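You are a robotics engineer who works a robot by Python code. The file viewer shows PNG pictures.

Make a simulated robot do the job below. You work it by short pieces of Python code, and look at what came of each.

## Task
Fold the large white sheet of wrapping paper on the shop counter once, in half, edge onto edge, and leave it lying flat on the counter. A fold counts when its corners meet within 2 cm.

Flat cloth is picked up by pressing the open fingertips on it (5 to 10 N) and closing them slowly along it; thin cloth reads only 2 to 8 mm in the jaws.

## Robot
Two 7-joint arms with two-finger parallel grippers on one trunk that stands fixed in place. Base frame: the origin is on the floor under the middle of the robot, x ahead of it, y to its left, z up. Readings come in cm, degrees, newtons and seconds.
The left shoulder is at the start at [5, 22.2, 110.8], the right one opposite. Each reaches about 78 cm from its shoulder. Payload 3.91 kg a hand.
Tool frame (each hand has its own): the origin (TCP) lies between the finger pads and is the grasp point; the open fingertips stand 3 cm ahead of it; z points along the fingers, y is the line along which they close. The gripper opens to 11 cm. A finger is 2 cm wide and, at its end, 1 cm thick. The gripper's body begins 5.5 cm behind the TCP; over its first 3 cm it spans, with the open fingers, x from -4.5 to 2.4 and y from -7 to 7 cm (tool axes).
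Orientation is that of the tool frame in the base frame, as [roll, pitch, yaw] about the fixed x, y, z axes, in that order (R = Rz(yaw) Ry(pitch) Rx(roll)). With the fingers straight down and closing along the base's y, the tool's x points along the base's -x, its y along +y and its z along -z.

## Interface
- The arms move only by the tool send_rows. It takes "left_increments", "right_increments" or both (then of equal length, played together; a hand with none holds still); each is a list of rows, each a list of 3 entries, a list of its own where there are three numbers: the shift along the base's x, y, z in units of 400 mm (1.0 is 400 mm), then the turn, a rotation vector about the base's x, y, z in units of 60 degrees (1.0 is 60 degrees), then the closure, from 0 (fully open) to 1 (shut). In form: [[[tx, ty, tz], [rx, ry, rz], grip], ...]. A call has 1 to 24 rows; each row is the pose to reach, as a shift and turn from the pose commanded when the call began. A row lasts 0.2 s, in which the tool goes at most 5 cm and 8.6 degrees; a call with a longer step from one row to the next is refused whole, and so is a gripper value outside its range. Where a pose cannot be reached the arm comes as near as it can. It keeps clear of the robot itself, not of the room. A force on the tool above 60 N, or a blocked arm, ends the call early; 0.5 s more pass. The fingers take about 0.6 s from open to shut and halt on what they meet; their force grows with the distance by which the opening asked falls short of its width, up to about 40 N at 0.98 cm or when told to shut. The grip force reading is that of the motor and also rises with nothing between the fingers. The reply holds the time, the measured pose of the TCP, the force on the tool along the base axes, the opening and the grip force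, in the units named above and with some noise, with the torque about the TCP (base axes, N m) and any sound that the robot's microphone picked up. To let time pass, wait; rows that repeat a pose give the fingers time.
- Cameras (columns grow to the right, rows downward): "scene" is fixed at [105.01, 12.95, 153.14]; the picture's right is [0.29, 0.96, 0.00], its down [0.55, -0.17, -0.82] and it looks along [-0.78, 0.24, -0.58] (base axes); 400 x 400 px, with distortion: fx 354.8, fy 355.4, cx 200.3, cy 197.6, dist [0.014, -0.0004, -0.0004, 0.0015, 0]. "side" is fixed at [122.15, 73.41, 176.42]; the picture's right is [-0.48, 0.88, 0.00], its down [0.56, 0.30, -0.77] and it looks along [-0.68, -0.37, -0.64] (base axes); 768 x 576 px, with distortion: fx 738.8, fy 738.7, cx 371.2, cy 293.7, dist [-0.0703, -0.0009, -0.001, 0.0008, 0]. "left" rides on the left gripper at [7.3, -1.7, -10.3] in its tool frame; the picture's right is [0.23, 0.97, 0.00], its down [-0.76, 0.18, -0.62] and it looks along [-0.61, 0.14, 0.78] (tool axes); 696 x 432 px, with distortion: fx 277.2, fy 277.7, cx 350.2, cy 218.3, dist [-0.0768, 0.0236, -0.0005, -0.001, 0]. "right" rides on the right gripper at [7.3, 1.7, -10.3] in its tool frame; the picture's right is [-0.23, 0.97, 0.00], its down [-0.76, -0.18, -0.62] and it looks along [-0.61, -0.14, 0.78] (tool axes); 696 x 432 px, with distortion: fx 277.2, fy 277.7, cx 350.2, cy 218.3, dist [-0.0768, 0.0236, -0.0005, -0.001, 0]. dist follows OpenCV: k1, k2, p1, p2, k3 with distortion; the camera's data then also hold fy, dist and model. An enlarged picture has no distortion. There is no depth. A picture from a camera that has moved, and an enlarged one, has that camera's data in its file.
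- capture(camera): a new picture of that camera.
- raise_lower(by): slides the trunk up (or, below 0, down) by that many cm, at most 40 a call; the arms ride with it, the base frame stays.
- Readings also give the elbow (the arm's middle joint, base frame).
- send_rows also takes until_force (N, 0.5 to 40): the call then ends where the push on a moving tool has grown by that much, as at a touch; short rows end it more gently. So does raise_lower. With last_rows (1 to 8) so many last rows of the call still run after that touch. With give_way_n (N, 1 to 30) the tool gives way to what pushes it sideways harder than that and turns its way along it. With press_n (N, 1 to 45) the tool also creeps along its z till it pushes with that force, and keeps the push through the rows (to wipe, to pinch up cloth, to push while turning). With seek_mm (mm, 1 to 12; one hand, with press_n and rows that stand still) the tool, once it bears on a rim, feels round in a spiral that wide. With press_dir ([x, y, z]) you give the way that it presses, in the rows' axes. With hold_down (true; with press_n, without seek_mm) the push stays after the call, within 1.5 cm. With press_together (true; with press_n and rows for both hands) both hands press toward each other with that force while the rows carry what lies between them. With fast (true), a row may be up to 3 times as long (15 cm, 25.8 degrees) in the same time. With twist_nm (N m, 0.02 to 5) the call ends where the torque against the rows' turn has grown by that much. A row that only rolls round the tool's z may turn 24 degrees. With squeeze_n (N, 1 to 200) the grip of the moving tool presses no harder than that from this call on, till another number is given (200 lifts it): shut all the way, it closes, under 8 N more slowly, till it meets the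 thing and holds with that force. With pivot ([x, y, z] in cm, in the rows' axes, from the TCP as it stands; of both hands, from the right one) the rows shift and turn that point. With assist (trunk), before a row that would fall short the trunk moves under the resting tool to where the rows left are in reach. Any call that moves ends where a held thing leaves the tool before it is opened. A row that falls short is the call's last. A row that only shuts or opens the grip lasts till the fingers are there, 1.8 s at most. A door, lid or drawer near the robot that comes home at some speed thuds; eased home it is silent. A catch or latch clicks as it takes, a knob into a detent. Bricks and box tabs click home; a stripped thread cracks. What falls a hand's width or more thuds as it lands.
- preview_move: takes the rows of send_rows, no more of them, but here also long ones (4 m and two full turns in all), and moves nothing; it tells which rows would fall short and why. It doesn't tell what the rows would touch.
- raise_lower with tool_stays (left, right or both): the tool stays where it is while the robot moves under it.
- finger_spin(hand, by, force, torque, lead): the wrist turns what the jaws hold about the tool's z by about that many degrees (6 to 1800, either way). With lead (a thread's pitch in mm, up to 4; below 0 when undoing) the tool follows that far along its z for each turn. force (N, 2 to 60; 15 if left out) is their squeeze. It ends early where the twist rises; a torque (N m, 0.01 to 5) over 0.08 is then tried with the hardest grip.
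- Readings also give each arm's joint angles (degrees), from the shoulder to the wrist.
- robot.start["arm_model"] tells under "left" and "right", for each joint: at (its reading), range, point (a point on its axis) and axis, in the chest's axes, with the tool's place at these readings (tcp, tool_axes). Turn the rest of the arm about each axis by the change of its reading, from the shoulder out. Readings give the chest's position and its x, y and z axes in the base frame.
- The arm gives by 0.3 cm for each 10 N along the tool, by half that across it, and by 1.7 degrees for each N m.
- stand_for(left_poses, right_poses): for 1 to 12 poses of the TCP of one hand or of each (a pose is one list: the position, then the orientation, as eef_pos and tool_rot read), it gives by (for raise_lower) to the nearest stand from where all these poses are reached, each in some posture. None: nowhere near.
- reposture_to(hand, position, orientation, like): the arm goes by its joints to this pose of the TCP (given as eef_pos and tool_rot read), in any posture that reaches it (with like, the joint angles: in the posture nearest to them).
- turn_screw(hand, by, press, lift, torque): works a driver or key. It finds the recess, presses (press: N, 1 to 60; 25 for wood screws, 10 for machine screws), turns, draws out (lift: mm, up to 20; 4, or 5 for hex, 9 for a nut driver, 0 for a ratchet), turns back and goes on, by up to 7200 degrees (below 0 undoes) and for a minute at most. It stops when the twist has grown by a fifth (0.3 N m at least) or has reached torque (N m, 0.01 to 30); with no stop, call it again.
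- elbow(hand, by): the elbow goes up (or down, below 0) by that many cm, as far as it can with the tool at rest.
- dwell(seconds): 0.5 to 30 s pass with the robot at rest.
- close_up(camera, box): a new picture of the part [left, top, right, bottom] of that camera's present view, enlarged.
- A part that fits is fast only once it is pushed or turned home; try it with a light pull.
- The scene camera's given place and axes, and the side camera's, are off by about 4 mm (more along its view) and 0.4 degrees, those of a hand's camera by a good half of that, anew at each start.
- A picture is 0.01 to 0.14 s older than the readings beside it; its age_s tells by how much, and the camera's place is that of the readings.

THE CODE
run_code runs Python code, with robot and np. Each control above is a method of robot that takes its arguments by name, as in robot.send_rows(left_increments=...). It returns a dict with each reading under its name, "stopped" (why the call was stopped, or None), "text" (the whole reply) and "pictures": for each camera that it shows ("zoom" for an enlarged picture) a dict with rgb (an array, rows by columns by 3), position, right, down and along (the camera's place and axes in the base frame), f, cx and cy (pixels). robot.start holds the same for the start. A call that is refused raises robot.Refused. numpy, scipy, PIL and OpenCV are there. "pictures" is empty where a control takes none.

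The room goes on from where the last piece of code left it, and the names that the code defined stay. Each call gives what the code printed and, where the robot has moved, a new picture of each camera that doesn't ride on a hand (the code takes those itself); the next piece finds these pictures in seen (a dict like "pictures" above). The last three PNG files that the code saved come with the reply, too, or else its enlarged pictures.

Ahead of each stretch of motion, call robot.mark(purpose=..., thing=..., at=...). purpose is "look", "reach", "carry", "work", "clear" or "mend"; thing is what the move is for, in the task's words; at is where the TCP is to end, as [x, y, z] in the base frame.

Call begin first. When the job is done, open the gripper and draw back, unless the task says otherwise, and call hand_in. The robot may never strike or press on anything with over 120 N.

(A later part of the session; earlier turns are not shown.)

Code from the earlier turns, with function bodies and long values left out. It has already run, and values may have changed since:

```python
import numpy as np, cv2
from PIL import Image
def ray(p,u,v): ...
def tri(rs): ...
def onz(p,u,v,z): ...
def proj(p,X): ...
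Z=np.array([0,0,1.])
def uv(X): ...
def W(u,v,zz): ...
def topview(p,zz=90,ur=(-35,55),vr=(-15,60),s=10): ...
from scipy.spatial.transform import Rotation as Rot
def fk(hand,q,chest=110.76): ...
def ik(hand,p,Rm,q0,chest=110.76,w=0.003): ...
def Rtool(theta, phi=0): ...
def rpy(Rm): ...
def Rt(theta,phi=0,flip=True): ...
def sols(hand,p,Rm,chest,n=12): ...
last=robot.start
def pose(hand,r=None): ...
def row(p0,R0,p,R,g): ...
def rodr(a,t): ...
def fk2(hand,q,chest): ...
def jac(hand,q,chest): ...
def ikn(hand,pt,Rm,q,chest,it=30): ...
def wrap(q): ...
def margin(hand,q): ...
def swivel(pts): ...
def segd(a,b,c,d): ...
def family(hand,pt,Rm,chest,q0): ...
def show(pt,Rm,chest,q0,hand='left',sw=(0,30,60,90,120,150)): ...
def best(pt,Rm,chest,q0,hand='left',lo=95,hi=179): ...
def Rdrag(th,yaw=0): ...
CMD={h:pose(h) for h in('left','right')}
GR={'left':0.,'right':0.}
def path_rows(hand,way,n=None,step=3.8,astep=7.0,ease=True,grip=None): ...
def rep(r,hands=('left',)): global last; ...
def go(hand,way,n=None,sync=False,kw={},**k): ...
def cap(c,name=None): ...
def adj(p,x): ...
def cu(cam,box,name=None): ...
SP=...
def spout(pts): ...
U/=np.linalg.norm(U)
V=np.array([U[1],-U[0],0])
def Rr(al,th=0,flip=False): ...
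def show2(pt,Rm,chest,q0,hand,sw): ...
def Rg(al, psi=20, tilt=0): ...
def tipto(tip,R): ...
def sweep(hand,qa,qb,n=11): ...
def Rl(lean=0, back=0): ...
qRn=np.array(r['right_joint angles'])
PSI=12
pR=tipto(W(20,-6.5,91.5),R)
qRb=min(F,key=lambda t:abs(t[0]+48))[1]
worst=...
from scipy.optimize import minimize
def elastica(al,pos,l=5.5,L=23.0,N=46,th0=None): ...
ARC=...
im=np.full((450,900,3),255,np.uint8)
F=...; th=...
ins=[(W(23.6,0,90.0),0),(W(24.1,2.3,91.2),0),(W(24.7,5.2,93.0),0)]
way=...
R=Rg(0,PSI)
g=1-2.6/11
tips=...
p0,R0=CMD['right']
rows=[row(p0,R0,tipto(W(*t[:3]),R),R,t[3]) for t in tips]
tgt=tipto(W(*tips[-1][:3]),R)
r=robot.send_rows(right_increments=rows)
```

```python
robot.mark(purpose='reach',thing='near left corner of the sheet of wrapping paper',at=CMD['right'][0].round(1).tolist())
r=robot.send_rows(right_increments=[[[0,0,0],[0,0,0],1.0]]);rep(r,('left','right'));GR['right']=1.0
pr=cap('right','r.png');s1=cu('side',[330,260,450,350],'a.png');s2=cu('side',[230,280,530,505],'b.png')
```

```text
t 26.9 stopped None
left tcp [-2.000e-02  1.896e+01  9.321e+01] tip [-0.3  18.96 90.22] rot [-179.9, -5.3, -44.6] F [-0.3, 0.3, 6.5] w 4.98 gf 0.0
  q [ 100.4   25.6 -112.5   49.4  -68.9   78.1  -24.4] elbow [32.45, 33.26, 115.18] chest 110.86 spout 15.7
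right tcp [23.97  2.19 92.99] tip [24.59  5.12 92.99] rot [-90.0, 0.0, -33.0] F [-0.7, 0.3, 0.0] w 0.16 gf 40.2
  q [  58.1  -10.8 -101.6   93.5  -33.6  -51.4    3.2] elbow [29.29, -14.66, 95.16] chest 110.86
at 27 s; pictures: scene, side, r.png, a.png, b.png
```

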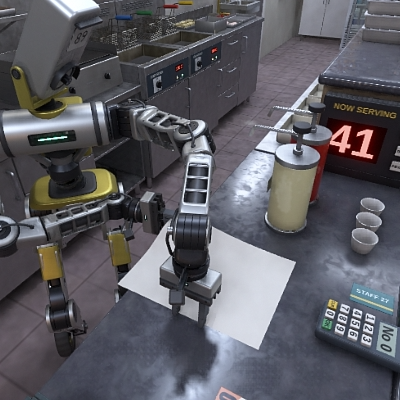

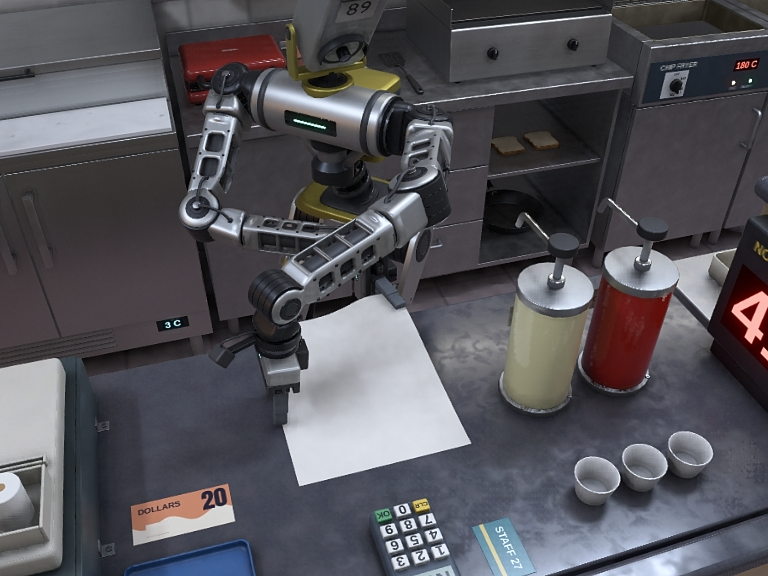

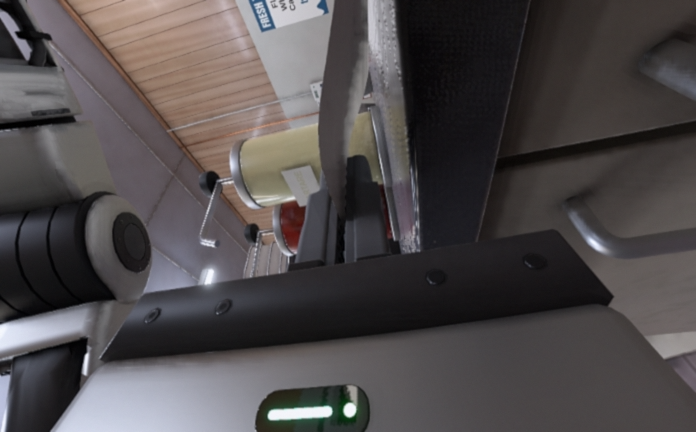

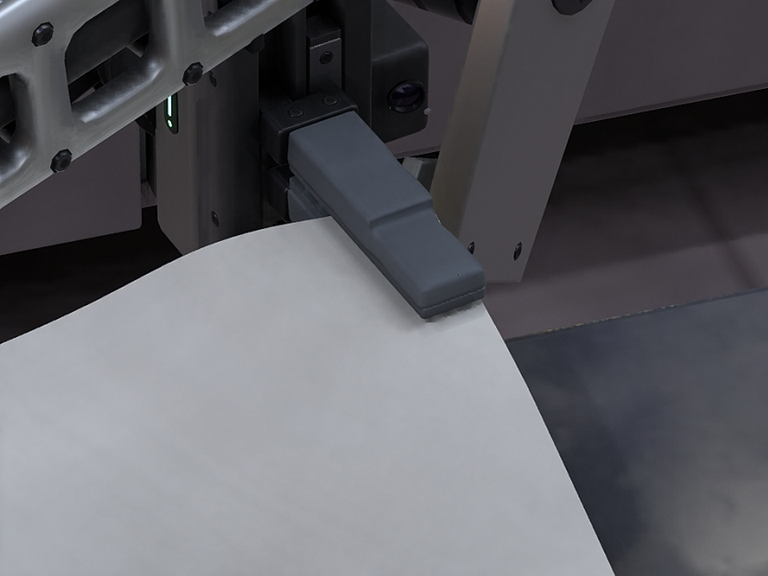

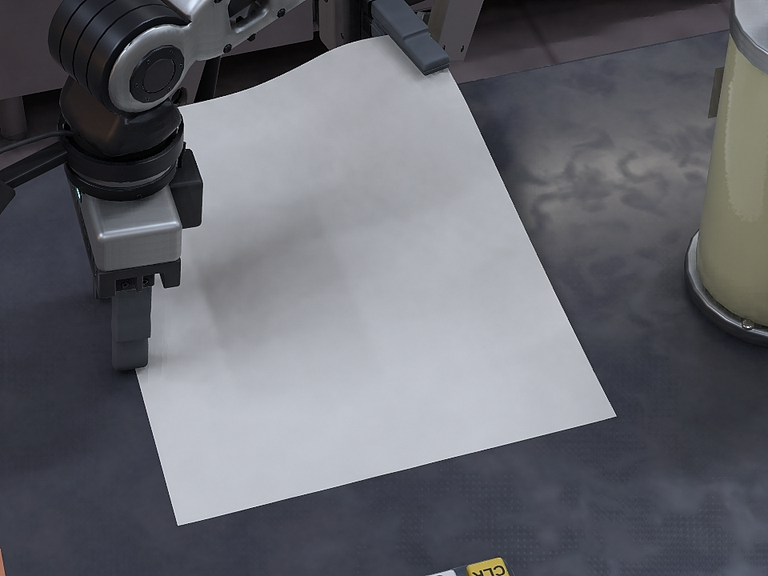

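```python
for nm,q in[('near edge at finger',(330,217)),('near edge 2',(290,223)),('BC at tip',(484,302)),('BC2',(497,325)),('tip corner L',(423,319)),('tip corner R',(485,299))]:
    print(nm,uv(onz(s1,*q,93.03)).round(2))
def on_plane(p,u_,v_,axis,val):
    o,d=ray(p,u_,v_);o2=uv(o);d2=np.array([d@U,d@V,d[2]]);return o2+d2*(val-o2[axis])/d2[axis]
g_=cv2.cvtColor(s2['rgb'],cv2.COLOR_RGB2GRAY).astype(float)
for y in range(80,410,25):
    xs=np.where(g_[y,300:680]>140)[0]+300
    x=xs[np.r_[np.where(np.diff(xs)>3)[0],len(xs)-1][0]]+0.5
    print(y,x,uv(onz(s2,x,y,90.03)).round(2),on_plane(s2,x,y,0,25.95).round(2))
print('C',uv(onz(s2,616.5,416.5,90.03)).round(2),'D',uv(onz(s2,177.5,525.5,90.03)).round(2))
for q in[(200,102),(250,88),(300,66),(350,43),(385,36)]:print(on_plane(s2,*q,1,0).round(2))
```

```text
near edge at finger [22.67  0.32 93.03]
near edge 2 [21.53  0.24 93.03]
BC at tip [25.57  5.01 93.03]
BC2 [25.6   6.02 93.03]
tip corner L [23.77  5.2  93.03]
tip corner R [25.64  4.9  93.03]
80 454.5 [26.78  2.94 90.03] [25.95  5.16 92.07]
105 467.5 [26.77  5.71 90.03] [25.95  7.86 92.06]
130 478.5 [26.64  8.36 90.03] [25.95 10.11 91.73]
155 490.5 [26.57 10.96 90.03] [25.95 12.49 91.57]
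180 501.5 [26.44 13.45 90.03] [25.95 14.64 91.26]
205 513.5 [26.38 15.89 90.03] [25.95 16.9  91.1 ]
230 524.5 [26.26 18.24 90.03] [25.95 18.95 90.8 ]
255 536.5 [26.2  20.54 90.03] [25.95 21.1  90.66]
280 548.5 [26.15 22.78 90.03] [25.95 23.2  90.52]
305 560.5 [26.09 24.95 90.03] [25.95 25.25 90.39]
330 573.5 [26.1  27.09 90.03] [25.95 27.39 90.4 ]
355 585.5 [26.05 29.14 90.03] [25.95 29.33 90.27]
380 597.5 [25.99 31.15 90.03] [25.95 31.23 90.14]
405 610.5 [26.   33.11 90.03] [25.95 33.21 90.16]
C [26.   34.   90.03] D [-1.000e-02  3.398e+01  9.003e+01]
[ 9.11  0.   90.05]
[12.7   0.   90.42]
[16.34  0.   91.53]
[19.99  0.   92.73]
[22.56  0.   92.75]
at 27 s; pictures: none, as the robot has not moved
```

```python
def arcway(L):
    return [(tipto(W(u,v,90+h),Rg(al,PSI,tl)),Rg(al,PSI,tl),1.0) for al,u,v,h,tl in L]
way=arcway([(27,23.7,5.05,5.4,0),(56,21.0,4.95,8.3,0),(86,17.2,4.85,10.3,0),(115,13.0,4.8,10.6,0),(140,9.0,4.75,9.1,0)])
rows=path_rows('right',way,24,ease=True)
print(max(np.linalg.norm(Rot.from_rotvec(np.array(rows[i+1][1])*60,degrees=True).__mul__(Rot.from_rotvec(np.array(rows[i][1])*60,degrees=True).inv()).as_rotvec(degrees=True)) for i in range(len(rows)-1)))
print(robot.preview_move(right_increments=rows)['text'])
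robot.mark(purpose='work',thing='fold the sheet of wrapping paper',at=tipto(W(0.9,4.7,91),Rg(180,PSI,8)).round(1).tolist())
r=go('right',way,24);rep(r,('left',))
pl=cap('left','l.png');s2=cu('side',[230,260,530,485],'b.png');s3=cu('scene',[100,170,310,360],'c.png')
```

```text
7.851757522658475
every row is in reach
t 32.4 stopped None
right tcp [ 9.52  1.96 98.72] tip [ 9.04  4.89 99.12] rot [80.1, 38.6, 119.6] F [0.3, 0.2, 0.3] w 0.16 gf 39.8
  q [ 23.1  -6.8 -61.9 102.6 -44.8 -38.4 104.3] elbow [17.26, -17.12, 84.07] chest 110.9 
t 32.4 stopped None
left tcp [-2.000e-02  1.896e+01  9.321e+01] tip [-0.3  18.96 90.22] rot [-179.9, -5.3, -44.6] F [0.0, 0.1, 7.6] w 4.98 gf 0.1
  q [ 100.3   25.6 -112.5   49.4  -68.9   78.1  -24.4] elbow [32.45, 33.26, 115.18] chest 110.9 spout 15.7
at 33 s; pictures: scene, side, l.png, b.png, c.png
```

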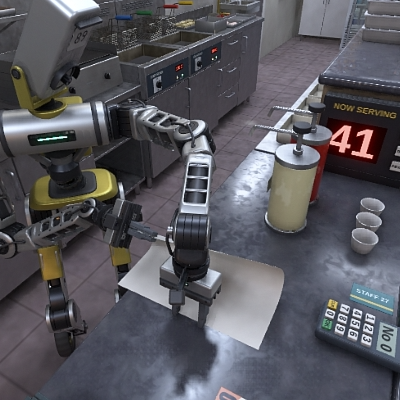

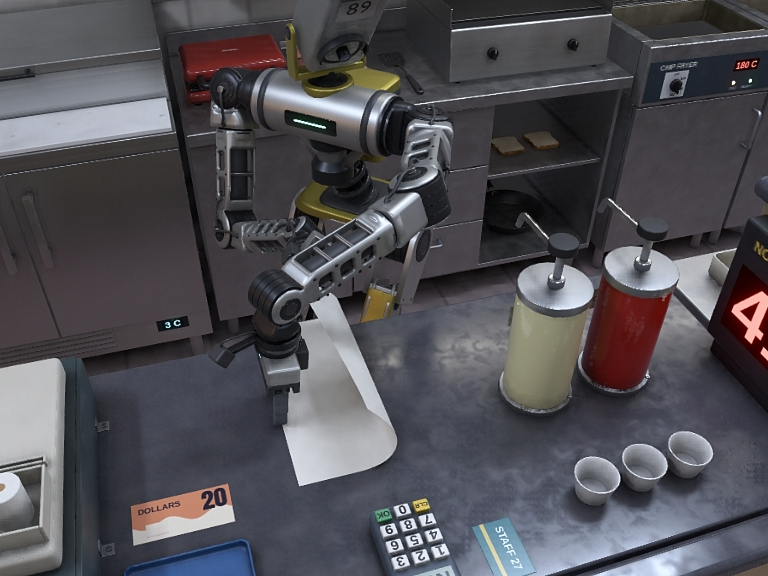

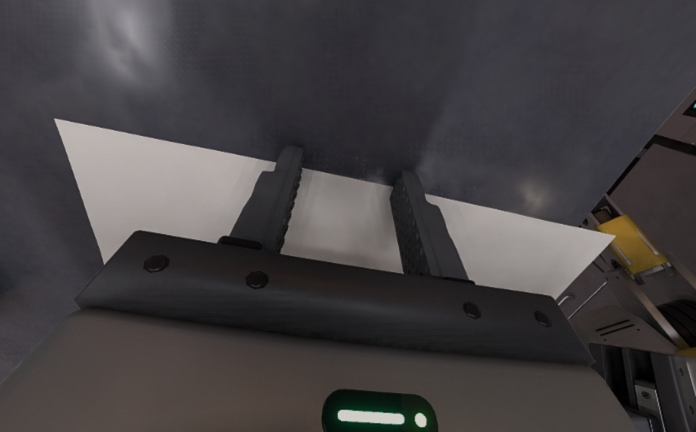

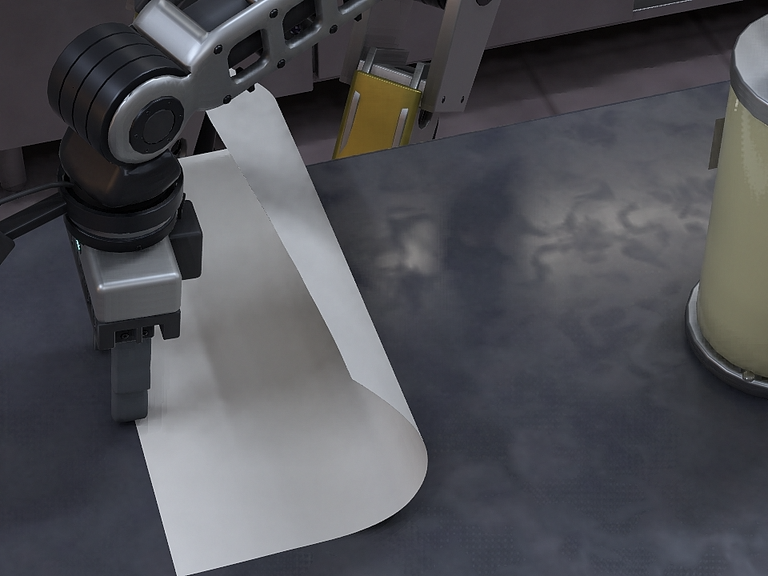

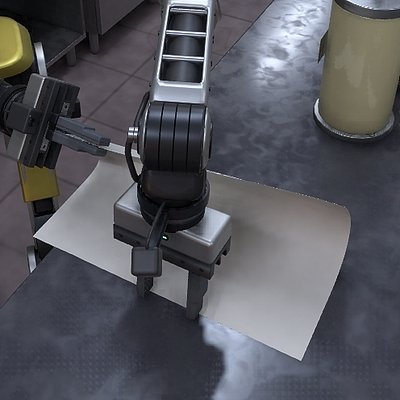

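```python
X,e=tri([ray(s2,351,380),ray(s3,345,208)]);print('C',uv(X).round(2),e)
print('D',uv(onz(pl,54,119,90.03)).round(2),'A',uv(onz(pl,615.5,237,89.9)).round(2))
way=arcway([(160,5.4,4.72,6.6,2),(174,2.7,4.7,4.0,5),(180,1.15,4.7,1.9,8)])
rows=path_rows('right',way,10)
print(robot.preview_move(right_increments=rows)['text'])
r=go('right',way,10);rep(r,('left',))
pl=cap('left','l.png');s2=cu('side',[230,280,480,500],'b.png');s3=cu('scene',[95,190,295,370],'c.png');pr=cap('right')
```

```text
C [ 10.13  33.58 102.3 ] [np.float64(0.023259562659335424), np.float64(0.02325956265934163)]
D [-0.1  34.1  90.03] A [ 5.00e-02 -3.20e-01  8.99e+01]
every row is in reach
t 35.0 stopped None
right tcp [ 1.79  1.73 92.7 ] tip [ 1.16  4.64 92.29] rot [97.8, -0.2, 122.9] F [0.7, 0.9, 0.7] w 0.16 gf 39.8
  q [ 19.9  -4.  -49.6 102.3 -20.3 -41.6 120.5] elbow [16.39, -18.56, 83.69] chest 110.95 
t 35.0 stopped None
left tcp [-3.000e-02  1.895e+01  9.321e+01] tip [-0.3  18.95 90.22] rot [180.0, -5.2, -44.7] F [-0.5, -0.6, 8.1] w 4.97 gf 0.2
  q [ 100.3   25.6 -112.6   49.4  -68.9   78.1  -24.3] elbow [32.45, 33.26, 115.18] chest 110.95 spout 15.7
at 35 s; pictures: scene, side, l.png, b.png, c.png
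```

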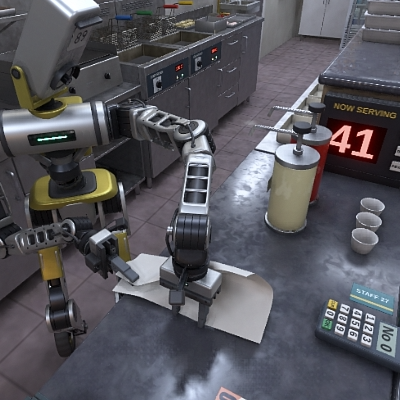

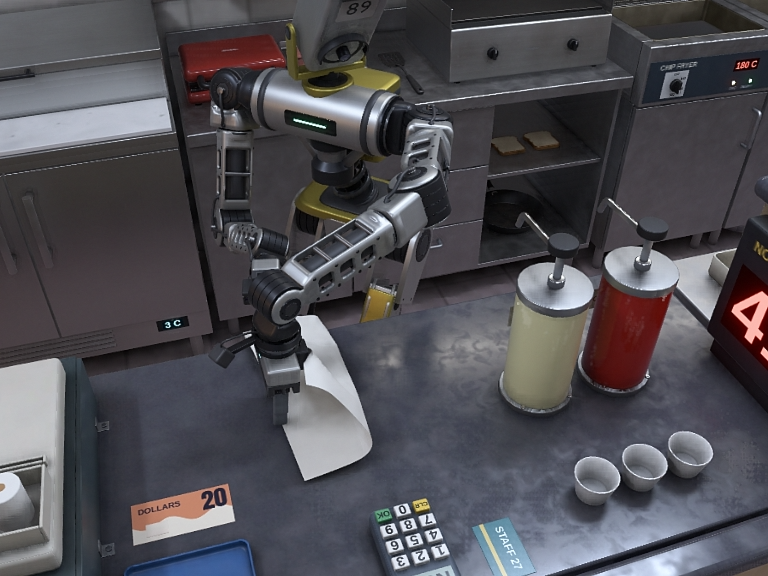

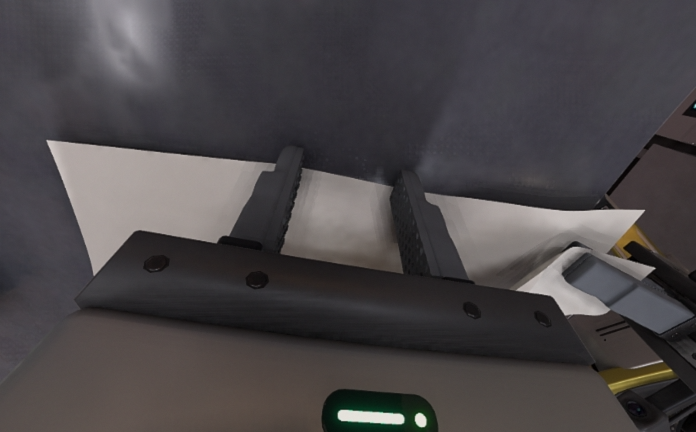

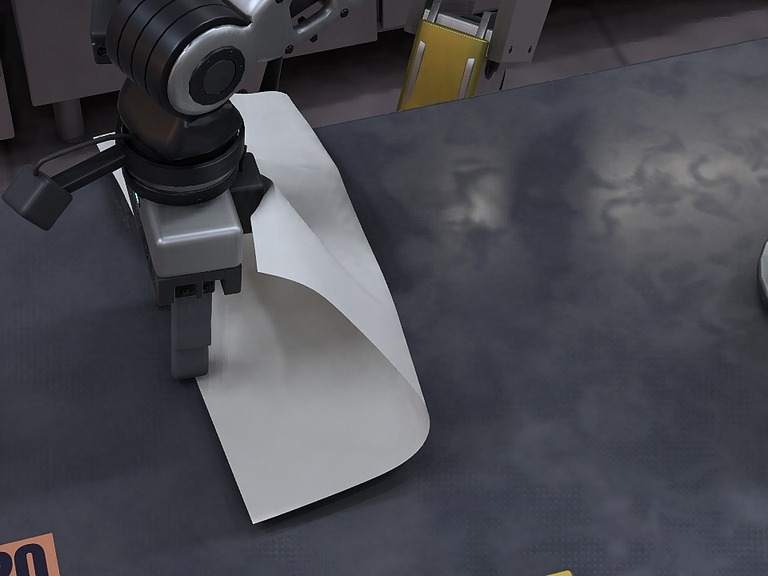

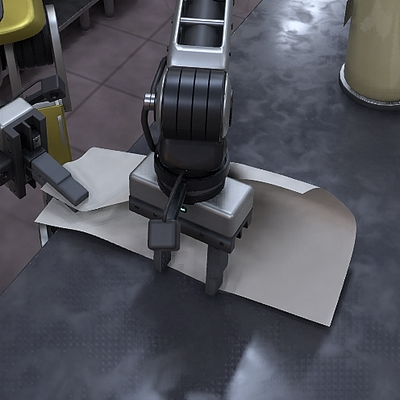

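```python
for nm,rs in[('D',[ray(pl,46,140),ray(s2,253,524),ray(s3,330,326)]),('A',[ray(pl,645,210),ray(s3,35,221),ray(s2,93,138)]),('B',[ray(pl,656,268),ray(s3,41,189)]),('C',[ray(s2,257,272),ray(s3,303,193)])]:
    X,e=tri(rs);print(nm,uv(X).round(2),np.round(e,2))
Image.fromarray(pr['rgb']).save('r.png')
a=cu('scene',[105,235,205,335],'a.png');b=cu('left',[440,160,696,340],'b.png')
```

```text
D [ 0.8  33.97 90.93] [0.11 0.06 0.08]
A [-2.48  0.82 90.85] [0.11 0.08 0.08]
B [2.000e-02 1.000e-02 9.315e+01] [0.06 0.06]
C [  3.03  29.15 104.82] [0.04 0.04]
at 35 s; pictures: r.png, a.png, b.png
```

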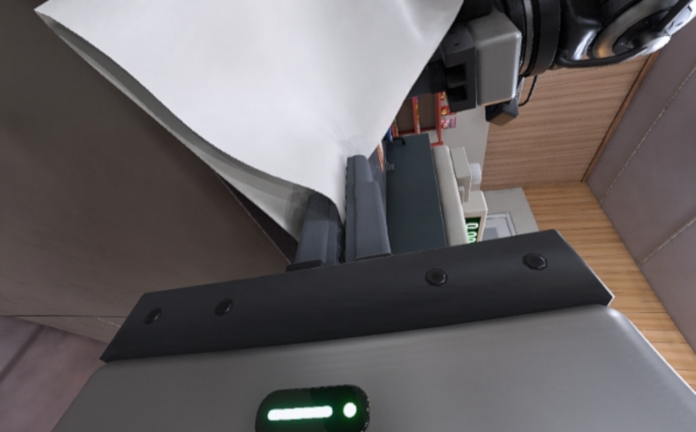

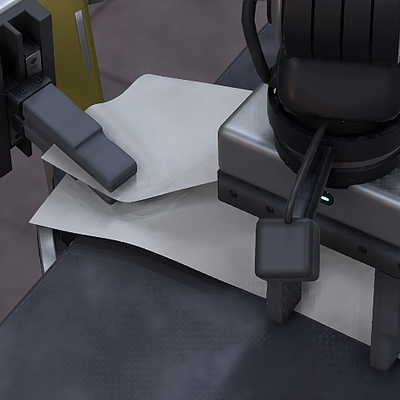

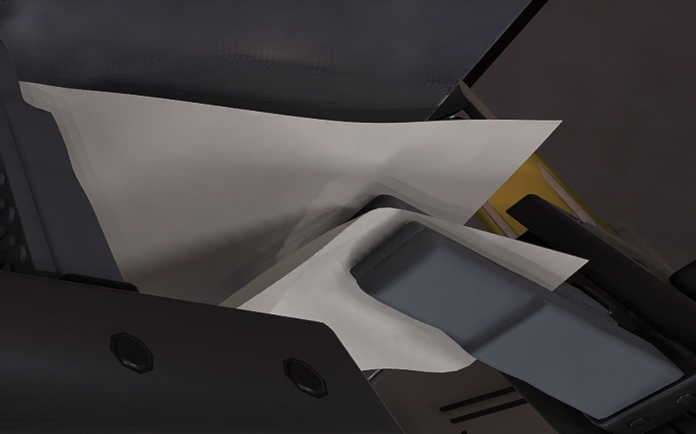

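```python
way=arcway([(174,2.9,4.7,4.0,5),(162,5.8,4.72,6.5,2),(145,9.6,4.75,8.4,0)])
rows=path_rows('right',way,9)
print(robot.preview_move(right_increments=rows)['text'])
robot.mark(purpose='mend',thing='free the edge of the sheet from the left gripper',at=way[-1][0].round(1).tolist())
r=go('right',way,9);rep(r,('left',))
pl=cap('left','l.png');s2=cu('side',[230,280,480,500],'b.png');s3=cu('scene',[95,190,295,370],'c.png');pr=cap('right')
```

```text
every row is in reach
t 37.6 stopped None
right tcp [10.12  1.8  98.26] tip [ 9.61  4.74 98.62] rot [81.6, 33.9, 120.6] F [0.1, 0.7, 0.5] w 0.16 gf 39.4
  q [ 23.6  -6.9 -63.7 102.4 -45.7 -40.9 110.5] elbow [17.57, -16.63, 84.19] chest 110.57 
t 37.6 stopped None
left tcp [-2.000e-02  1.896e+01  9.321e+01] tip [-0.29 18.96 90.22] rot [180.0, -5.2, -44.7] F [-0.8, 1.1, 7.0] w 4.97 gf 0.0
  q [ 100.4   25.6 -112.5   49.4  -68.9   78.2  -24.4] elbow [32.45, 33.26, 115.18] chest 110.57 spout 15.7
at 38 s; pictures: scene, side, l.png, b.png, c.png
```

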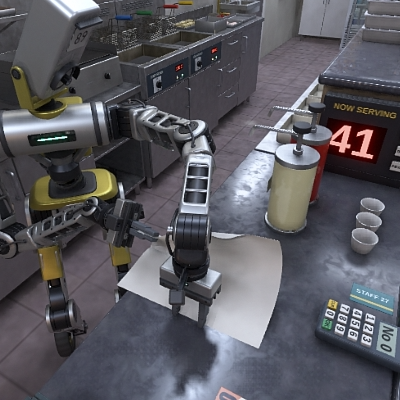

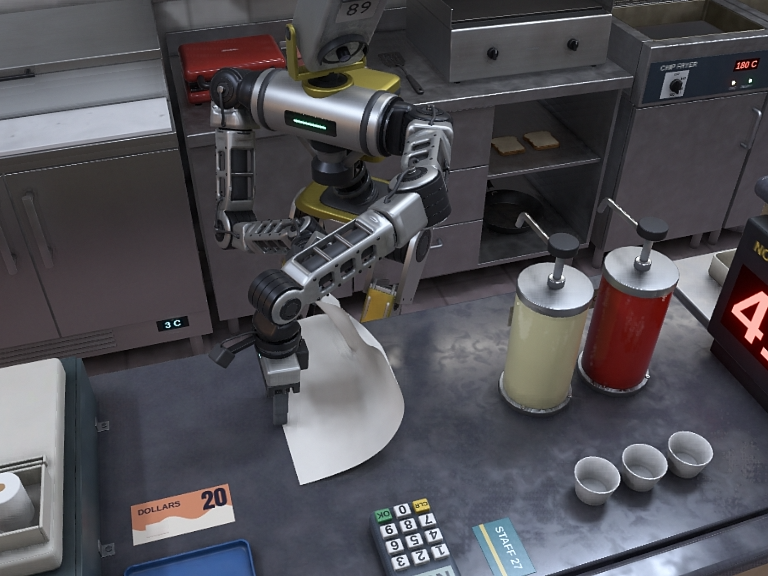

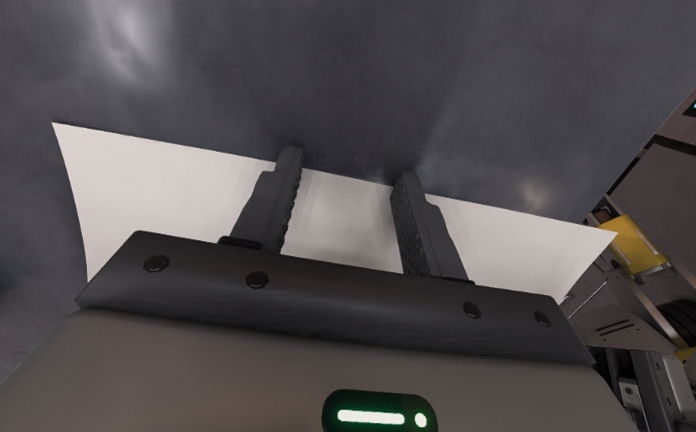

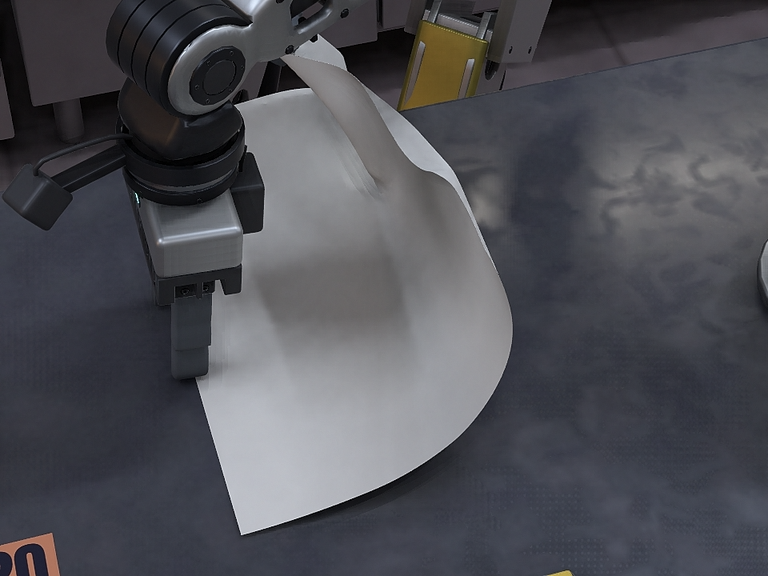

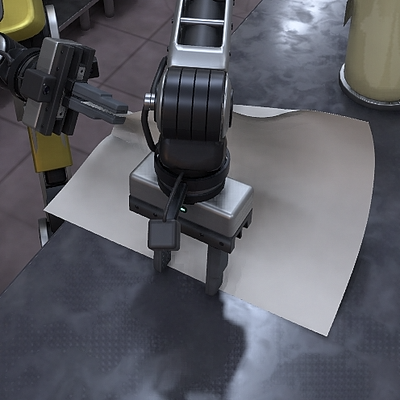

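```python
Image.fromarray(pr['rgb']).save('r.png')
a=cu('side',[305,280,415,420],'a.png');b=cu('scene',[130,205,290,305],'b.png')
print('D',uv(tri([ray(pl,51,122),ray(s2,241,535),ray(s3,329,336)])[0]).round(2),'A',uv(tri([ray(pl,618,232),ray(s3,44,209)])[0]).round(2))
```

```text
D [ 0.11 34.09 90.32] A [-0.4   0.27 90.3 ]
at 38 s; pictures: r.png, a.png, b.png
```

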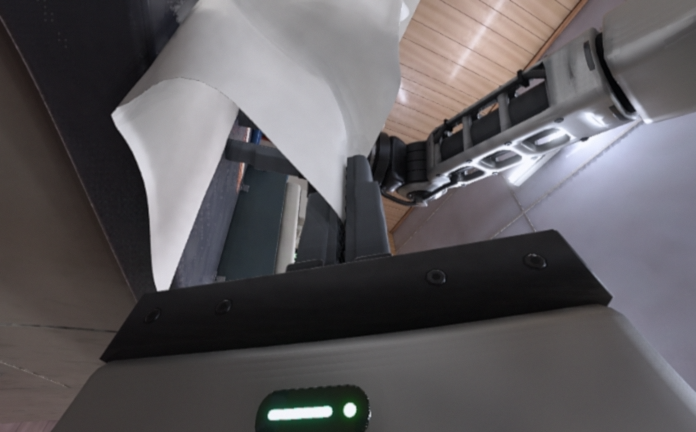

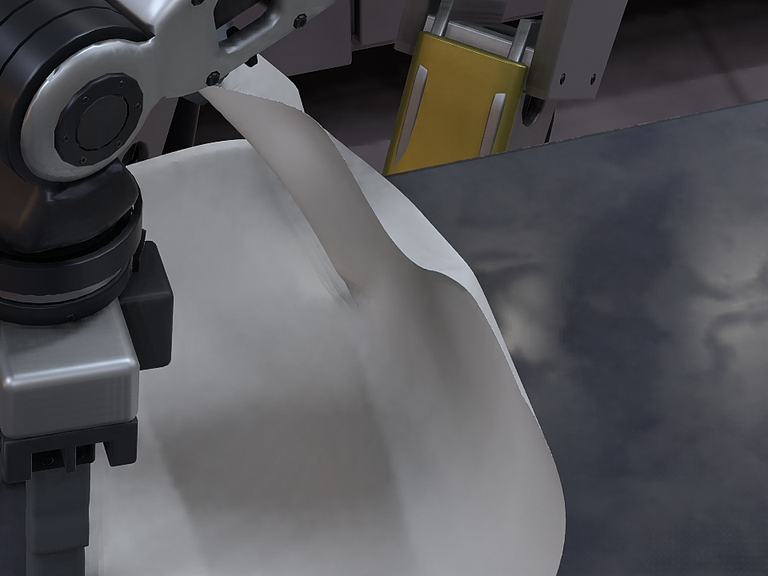

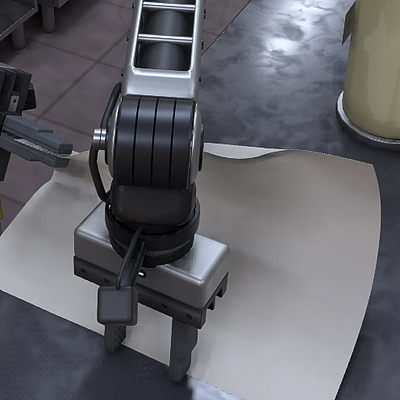

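```python
ne=[(155,290),(150,215),(138,165),(112,115),(130,95),(170,79),(205,83),(238,108),(290,160),(343,221)]
pts=np.array([on_plane(pr,*q,1,0.2) for q in ne]);print(pts.round(1));print(np.cumsum(np.r_[0,np.linalg.norm(np.diff(pts,axis=0),axis=1)]).round(1))
def match(p1,q1,p2,poly):
    poly=np.array(poly,float);t=np.linspace(0,len(poly)-1,400);c=np.c_[np.interp(t,range(len(poly)),poly[:,0]),np.interp(t,range(len(poly)),poly[:,1])]
    r1=ray(p1,*q1);res=[tri([r1,ray(p2,*q)]) for q in c];i=int(np.argmin([x[1][0] for x in res]));return uv(res[i][0]).round(1),round(res[i][1][0],2),c[i].round(0)
side_edge=[(200,90),(250,98),(305,114),(335,148),(370,210),(395,248),(418,267),(450,277),(470,292),(495,340),(530,420),(560,485),(566,530)]
for q in[(70,155),(213,151),(235,157),(250,158),(275,151),(300,151),(340,157),(374,165)]:print(q,match(b,q,a,side_edge))
```

```text
[[ 1.5  0.2 89.5]
 [ 8.7  0.2 90.3]
 [11.3  0.2 90.2]
 [13.   0.2 89.9]
 [13.8  0.2 90.4]
 [14.5  0.2 91.4]
 [14.7  0.2 92.2]
 [14.3  0.2 93.1]
 [13.   0.2 94.8]
 [10.7  0.2 97.4]]
[ 0.   7.2  9.8 11.5 12.5 13.8 14.6 15.6 17.7 21.2]
(70, 155) (array([12.1,  3.6, 96.2]), np.float64(0.12), array([250.,  98.]))
(213, 151) (array([ 13.2,  18. , 102. ]), np.float64(0.01), array([371., 211.]))
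(235, 157) (array([ 13.5,  20. , 101.9]), np.float64(0.0), array([394., 247.]))
(250, 158) (array([ 13.9,  21.2, 101.9]), np.float64(0.0), array([416., 265.]))
(275, 151) (array([ 13.2,  23.6, 104.3]), np.float64(0.0), array([416., 266.]))
(300, 151) (array([ 14.8,  25.2, 103.7]), np.float64(0.0), array([474., 299.]))
(340, 157) (array([ 14.6,  28.7, 104.7]), np.float64(0.01), array([499., 349.]))
(374, 165) (array([ 14.4,  31.5, 105.2]), np.float64(0.01), array([520., 397.]))
at 38 s; pictures: none, as the robot has not moved
```

```python
way=arcway([(115,13.2,4.8,10.6,0),(86,17.2,4.85,10.3,0),(56,21.0,4.95,8.3,0),(30,23.6,5.05,5.6,0)])
rows=path_rows('right',way,19)
print(robot.preview_move(right_increments=rows)['text'])
robot.mark(purpose='mend',thing='turn the buckled flap of the sheet back',at=way[-1][0].round(1).tolist())
r=go('right',way,19);rep(r,('left',))
pl=cap('left');s2=cu('side',[250,270,510,490],'b.png');s3=cu('scene',[95,170,315,370],'c.png');pr=cap('right','r.png')
```

```text
every row is in reach
t 42.3 stopped None
right tcp [23.13  2.08 95.25] tip [23.67  5.01 95.58] rot [-82.8, 29.2, -31.1] F [0.7, -0.2, -1.0] w 0.16 gf 40.5
  q [  57.    -9.7 -100.2   94.8  -41.2  -52.6   35.1] elbow [29.05, -15.33, 94.53] chest 110.57 
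t 42.3 stopped None
left tcp [-2.000e-02  1.896e+01  9.321e+01] tip [-0.29 18.96 90.22] rot [180.0, -5.2, -44.7] F [-0.5, 0.7, 5.6] w 4.98 gf 0.1
  q [ 100.4   25.6 -112.5   49.4  -68.9   78.2  -24.4] elbow [32.45, 33.26, 115.18] chest 110.57 spout 15.7
at 43 s; pictures: scene, side, b.png, c.png, r.png
```

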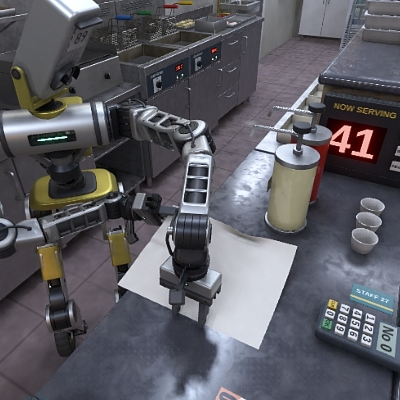

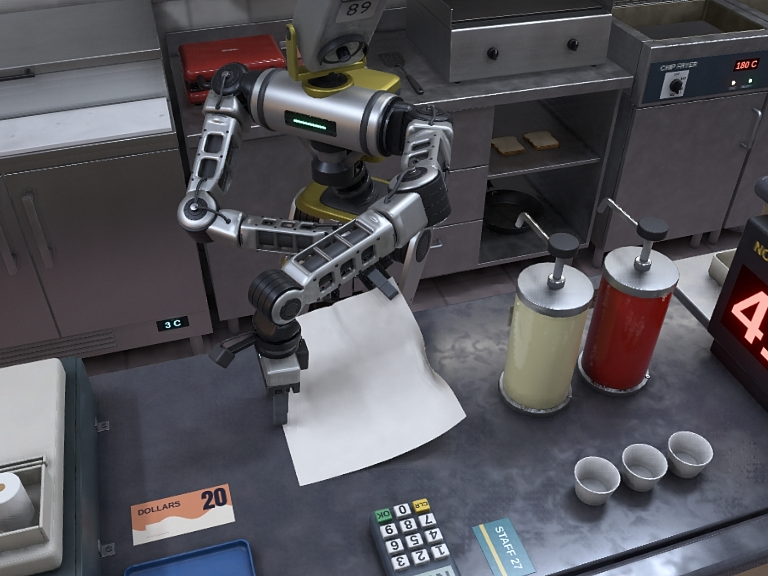

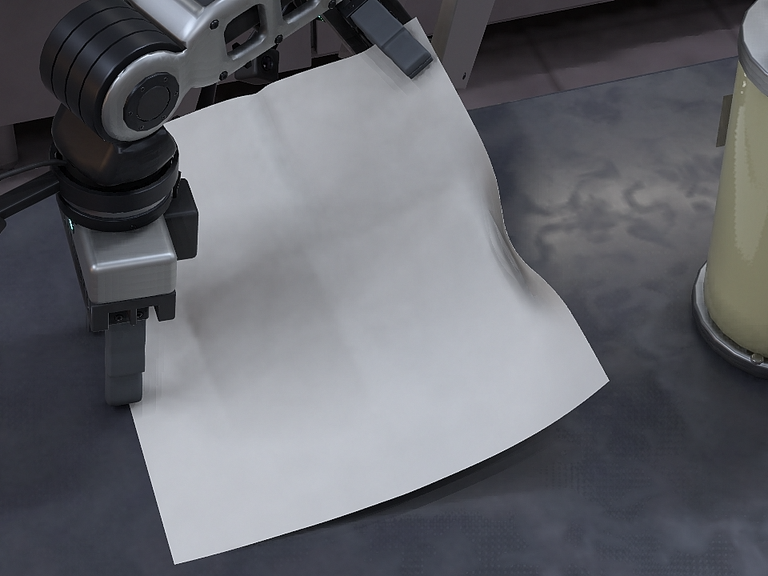

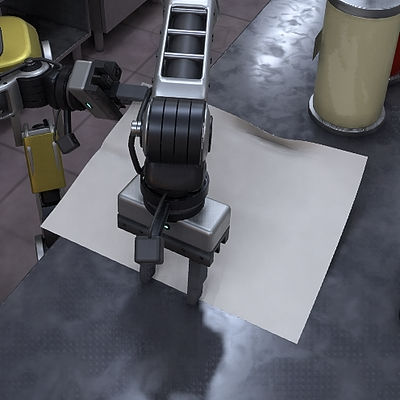

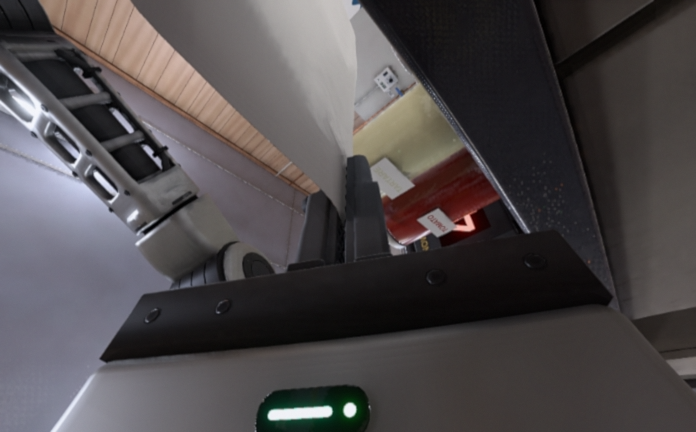

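```python
def in_tool(p,u_,v_,r,hand='right',yoff=0.0):
    t,R=pose(hand,r);o,d=ray(p,u_,v_);o2=R.T@(o-t);d2=R.T@d;return o2+d2*(yoff-o2[1])/d2[1]
a=cu('side',[350,262,430,322],'a.png')
print('B in tool',in_tool(s2,416,17,r).round(2),'BC',in_tool(s2,440,57,r).round(2),'near',in_tool(s2,377,45,r).round(2))
R_=Rg(0,PSI);print('before: B',(R_.T@(W(25.44,0.37,93)-tipto(W(24.59,5.12,93),R_))).round(2))
X,e=tri([ray(s2,609.5,380),ray(s3,367,157)]);print('C',uv(X).round(2),e)
for q in[(215,111),(250,123),(268,133),(285,139),(310,142)]:print(match(s3,q,s2,[(440,57),(470,115),(495,175),(503,225),(520,257),(545,282),(565,303),(609,380)]))
print('D',uv(tri([ray(s2,174,564),ray(s3,298,344)])[0]).round(2),'A',uv(onz(s3,40,229,89.95)).round(2))
for al in(160,180,195):
  print('al',al)
  for h in(9,7,5,3,1.2):
    s='';th=None
    for u in(11,9,7,5,3,1):
        e=np.array([np.cos(np.radians(al)),np.sin(np.radians(al))])
        th,x,y,k,F=elastica(al,np.array([u,h])-1.3*e,l=8,L=23.1,th0=th if th is not None else np.radians(al)*np.clip((np.arange(46)-16)/20,0,1))
        s+=' | u%d mu%+.2f R%.1f@%.0f'%(u,F[0]/(26-F[1]),1/np.abs(k).max(),0.7+0.5*np.abs(k).argmax())
    print(' h',h,s)
```

```text
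B in tool [-2.27  0.   -1.7 ] BC [-1.47  0.    2.89] near [ 0.95  0.   -2.2 ]
before: B [-1.82  0.   -1.47]
C [24.92 33.51 95.97] [np.float64(0.02490775904529473), np.float64(0.02490775904527451)]
(array([25.3, 11.7, 94.9]), np.float64(0.01), array([481., 141.]))
(array([24.3, 17.5, 95.7]), np.float64(0.0), array([498., 194.]))
(array([23.7, 20.4, 95.5]), np.float64(0.01), array([506., 231.]))
(array([23.9, 22.8, 95.3]), np.float64(0.0), array([523., 260.]))
(array([24.7, 26. , 95.5]), np.float64(0.0), array([554., 292.]))
D [7.000e-02 3.406e+01 9.013e+01] A [-0.36  0.22 89.95]
al 160
 h 9  | u11 mu-0.12 R3.8@17 | u9 mu-0.17 R3.5@16 | u7 mu-0.17 R3.3@15 | u5 mu-0.16 R3.2@14 | u3 mu-0.15 R3.2@13 | u1 mu-0.14 R3.2@12
 h 7  | u11 mu-0.16 R2.6@17 | u9 mu-0.14 R2.5@16 | u7 mu-0.11 R2.5@15 | u5 mu-0.09 R2.6@15 | u3 mu-0.07 R2.6@14 | u1 mu-0.06 R2.7@13
 h 5  | u11 mu-0.09 R1.9@18 | u9 mu-0.05 R1.9@17 | u7 mu-0.02 R2.0@16 | u5 mu+0.00 R2.1@15 | u3 mu+0.02 R2.2@14 | u1 mu+0.03 R2.3@13
 h 3  | u11 mu+0.03 R1.4@18 | u9 mu+0.08 R1.5@17 | u7 mu+0.11 R1.6@16 | u5 mu+0.12 R1.8@15 | u3 mu+0.13 R1.9@14 | u1 mu+0.13 R2.0@13
 h 1.2  | u11 mu+0.19 R1.2@18 | u9 mu+0.22 R1.3@17 | u7 mu+0.24 R1.4@16 | u5 mu+0.24 R1.5@15 | u3 mu+0.24 R1.7@14 | u1 mu+0.23 R1.8@13
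al 180
 h 9  | u11 mu+0.27 R3.4@24 | u9 mu+0.02 R4.1@17 | u7 mu-0.07 R3.9@15 | u5 mu-0.11 R3.8@14 | u3 mu-0.13 R3.7@13 | u1 mu-0.13 R3.7@12
 h 7  | u11 mu+0.00 R3.1@18 | u9 mu-0.06 R3.0@17 | u7 mu-0.08 R3.0@16 | u5 mu-0.08 R3.0@15 | u3 mu-0.07 R3.0@14 | u1 mu-0.07 R3.0@13
 h 5  | u11 mu-0.04 R2.2@18 | u9 mu-0.03 R2.2@17 | u7 mu-0.02 R2.3@16 | u5 mu-0.00 R2.4@15 | u3 mu+0.00 R2.5@14 | u1 mu+0.00 R2.6@13
 h 3  | u11 mu+0.04 R1.6@18 | u9 mu+0.07 R1.7@17 | u7 mu+0.09 R1.8@16 | u5 mu+0.09 R2.0@15 | u3 mu+0.10 R2.1@14 | u1 mu+0.09 R2.2@13
 h 1.2  | u11 mu+0.17 R1.3@18 | u9 mu+0.20 R1.4@17 | u7 mu+0.21 R1.6@16 | u5 mu+0.20 R1.7@15 | u3 mu+0.20 R1.8@14 | u1 mu+0.19 R2.0@13
al 195
 h 9  | u11 mu+0.89 R2.6@24 | u9 mu+0.31 R3.3@24 | u7 mu+0.08 R4.3@18 | u5 mu-0.02 R4.3@15 | u3 mu-0.08 R4.2@13 | u1 mu-0.11 R4.1@12
 h 7  | u11 mu+0.26 R3.1@21 | u9 mu+0.08 R3.3@18 | u7 mu+0.00 R3.3@16 | u5 mu-0.03 R3.3@15 | u3 mu-0.05 R3.3@14 | u1 mu-0.07 R3.4@13
 h 5  | u11 mu+0.07 R2.5@18 | u9 mu+0.03 R2.5@17 | u7 mu+0.02 R2.6@16 | u5 mu+0.01 R2.6@15 | u3 mu+0.00 R2.7@14 | u1 mu-0.00 R2.8@13
 h 3  | u11 mu+0.08 R1.8@18 | u9 mu+0.09 R1.9@17 | u7 mu+0.09 R2.0@16 | u5 mu+0.09 R2.2@15 | u3 mu+0.08 R2.3@14 | u1 mu+0.08 R2.4@13
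 h 1.2  | u11 mu+0.18 R1.4@18 | u9 mu+0.19 R1.5@17 | u7 mu+0.19 R1.7@16 | u5 mu+0.19 R1.8@15 | u3 mu+0.18 R2.0@14 | u1 mu+0.16 R2.2@13
at 43 s; pictures: a.png
```

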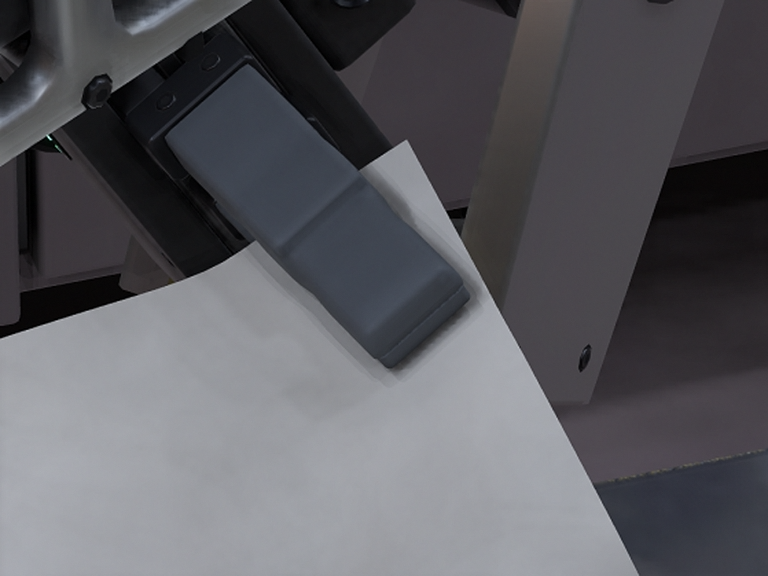

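```python
a=cu('side',[390,315,475,400],'a.png');b=cu('scene',[205,212,275,262],'b.png')
```

```text
at 43 s; pictures: a.png, b.png
```

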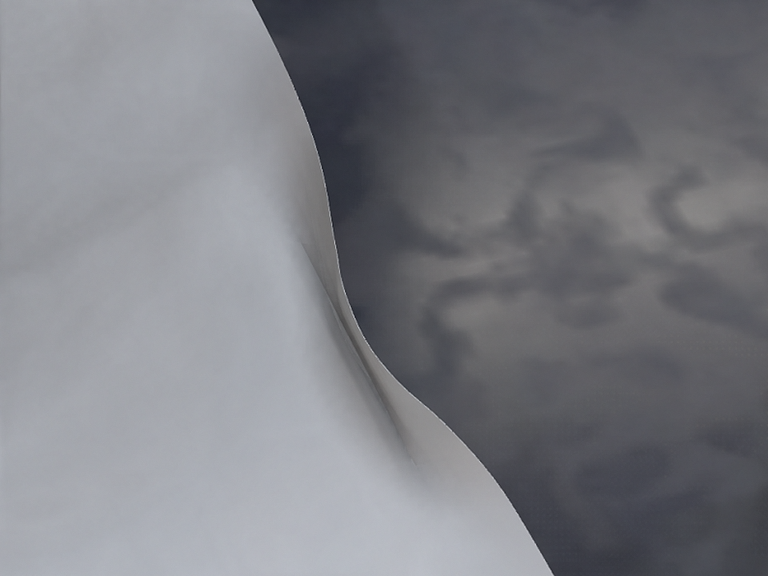

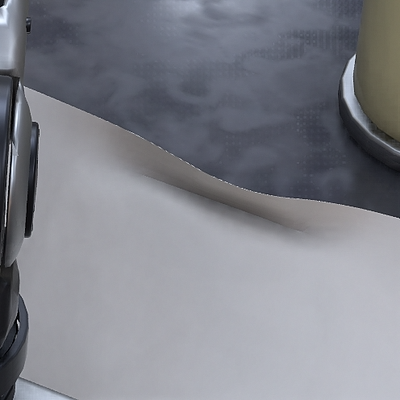

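```python
qLn=np.array(last['left_joint angles']);print(swivel(fk2('left',qLn,110.6)[2]))
for u,lean,back in[(25,0,25),(25,-10,20),(25,-10,30),(20,0,0),(20,-8,0),(19,-8,0)]:
    R=Rl(lean,back);print(u,lean,back);show(tipto(W(u,20,90.3),R),R,110.6,qLn,sw=(90,105,120))
for q in[(146,176),(200,194),(250,212),(303,232)]:print('valley',match(b,q,a,[(296,232),(340,315),(385,410),(415,465)]))
for q in[(60,104),(130,133),(175,157),(220,180),(260,193),(320,200),(390,215)]:print('edge',match(b,q,a,[(252,0),(290,75),(318,150),(333,230),(345,290),(370,345),(400,382),(445,420),(490,470),(553,575)]))
```

```text
110.14976487782495
25 0 25
   sw  89 [  86   78  -86  114 -116   86   -8] m  28 elb [ 13.  51. 110.] spout 8
   sw 103 [ 132   73 -139  114 -109   75   -4] m   7 elb [ 13.  50. 116.] spout 8
   sw 117 [ 147   63 -161  114 -103   64    0] m -14 elb [ 14.  49. 121.] spout 8
25 -10 20
   sw  90 [  92   70  -92  106 -111   96   -8] m  18 elb [ 17.  50. 111.] spout 7
   sw 104 [ 120   66 -127  106 -102   85   -5] m  19 elb [ 17.  49. 116.] spout 7
   sw 118 [ 136   58 -150  106  -94   74   -3] m  -2 elb [ 18.  47. 121.] spout 8
25 -10 30
   sw  89 [  84   71  -86  113 -123   98   -2] m  16 elb [ 16.  50. 110.] spout 9
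   sw 104 [ 118   67 -127  113 -114   87    4] m  20 elb [ 17.  49. 116.] spout 8
   sw 117 [ 135   59 -149  113 -108   76    8] m  -2 elb [ 18.  47. 121.] spout 9
20 0 0
   sw  89 [ 92  63 -90  86 -89  92 -22] m  22 elb [ 20.  48. 111.] spout 5
   sw 108 [ 117   59 -126   86  -75   79  -24] m  20 elb [ 20.  47. 117.] spout 5
   sw 119 [ 127   54 -143   86  -66   72  -27] m   3 elb [ 21.  45. 121.] spout 7
20 -8 0
   sw  90 [ 93  58 -92  81 -91  98 -21] m  16 elb [ 23.  46. 112.] spout 6
   sw 104 [ 109   55 -116   81  -81   89  -22] m  25 elb [ 23.  46. 116.] spout 6
   sw 120 [ 123   49 -139   81  -68   79  -25] m   7 elb [ 23.  44. 120.] spout 8
19 -8 0
   sw  90 [ 93  56 -92  80 -91  98 -21] m  16 elb [ 23.  46. 112.] spout 6
   sw 105 [ 109   54 -116   80  -80   89  -22] m  25 elb [ 23.  45. 116.] spout 6
   sw 121 [ 122   47 -139   80  -67   79  -25] m   8 elb [ 24.  43. 120.] spout 8
valley (array([23.9, 17.3, 94.1]), np.float64(0.0), array([304., 246.]))
valley (array([23.9, 19.8, 94.1]), np.float64(0.0), array([342., 319.]))
valley (array([23.9, 22.2, 94.1]), np.float64(0.0), array([375., 389.]))
valley (array([23.9, 24.6, 94. ]), np.float64(0.01), array([415., 465.]))
edge (array([25.1, 12.5, 95.5]), np.float64(0.0), array([285.,  64.]))
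edge (array([24.7, 16.1, 95.5]), np.float64(0.0), array([320., 163.]))
edge (array([24.2, 18.5, 95.5]), np.float64(0.0), array([334., 235.]))
edge (array([23.8, 20.7, 95.4]), np.float64(0.0), array([353., 307.]))
edge (array([23.8, 22.5, 95.4]), np.float64(0.0), array([382., 360.]))
edge (array([24.5, 25. , 95.5]), np.float64(0.0), array([450., 425.]))
edge (array([24.9, 27.9, 95.5]), np.float64(0.0), array([515., 511.]))
at 43 s; pictures: none, as the robot has not moved
```

```python
def spout(pts):
    return min(segd(pts[i],pts[j],*s) for i,j in[(1,3),(3,4),(4,5)] for s in SP)
pL,RL=pose('left');CMD['left']=(pL,RL)
c=pL+RL@np.array([-0.95,0,3.0])
RL2=Rot.from_rotvec(np.cross(Z,U)*np.radians(7)).as_matrix()@RL
pL2=c-5*U-RL2@np.array([-0.95,0,3.0])
rl=path_rows('left',[(pL2,RL2,GR['left'])],10)
wr=arcway([(0,24.45-5,4.75,1.75,0)])
rr=path_rows('right',[arcway([(15,24.25-2.5,4.9,3.6,0)])[0],wr[0]],10)
print(robot.preview_move(left_increments=rl,right_increments=rr)['text'])
robot.mark(purpose='mend',thing='lay the sheet flat and slide it clear of the dispenser',at=wr[0][0].round(1).tolist())
r=robot.send_rows(left_increments=rl,right_increments=rr);rep(r,('left','right'))
CMD['left']=pose('left',r);CMD['right']=wr[0][:2]
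s2=cu('side',[200,280,480,510],'b.png');s3=cu('scene',[85,180,305,380],'c.png');pl=cap('left','l.png')
```

```text
every row is in reach
t 45.2 stopped None
left tcp [-4.43 19.05 93.13] tip [-5.05 19.05 90.19] rot [179.9, -11.9, -44.5] F [-2.0, 1.9, 6.6] w 4.99 gf 0.0
  q [  97.3   19.9 -109.1   39.9  -67.2   74.3  -27.6] elbow [33.46, 30.55, 113.89] chest 110.62 spout 18.6
right tcp [18.95  1.86 91.8 ] tip [19.58  4.79 91.81] rot [-89.9, 0.2, -32.8] F [0.6, -0.2, 0.1] w 0.16 gf 40.4
  q [  67.9   -4.6 -109.    96.8  -35.1  -52.    17.1] elbow [32.28, -17.97, 99.32] chest 110.62
at 45 s; pictures: scene, side, b.png, c.png, l.png
```

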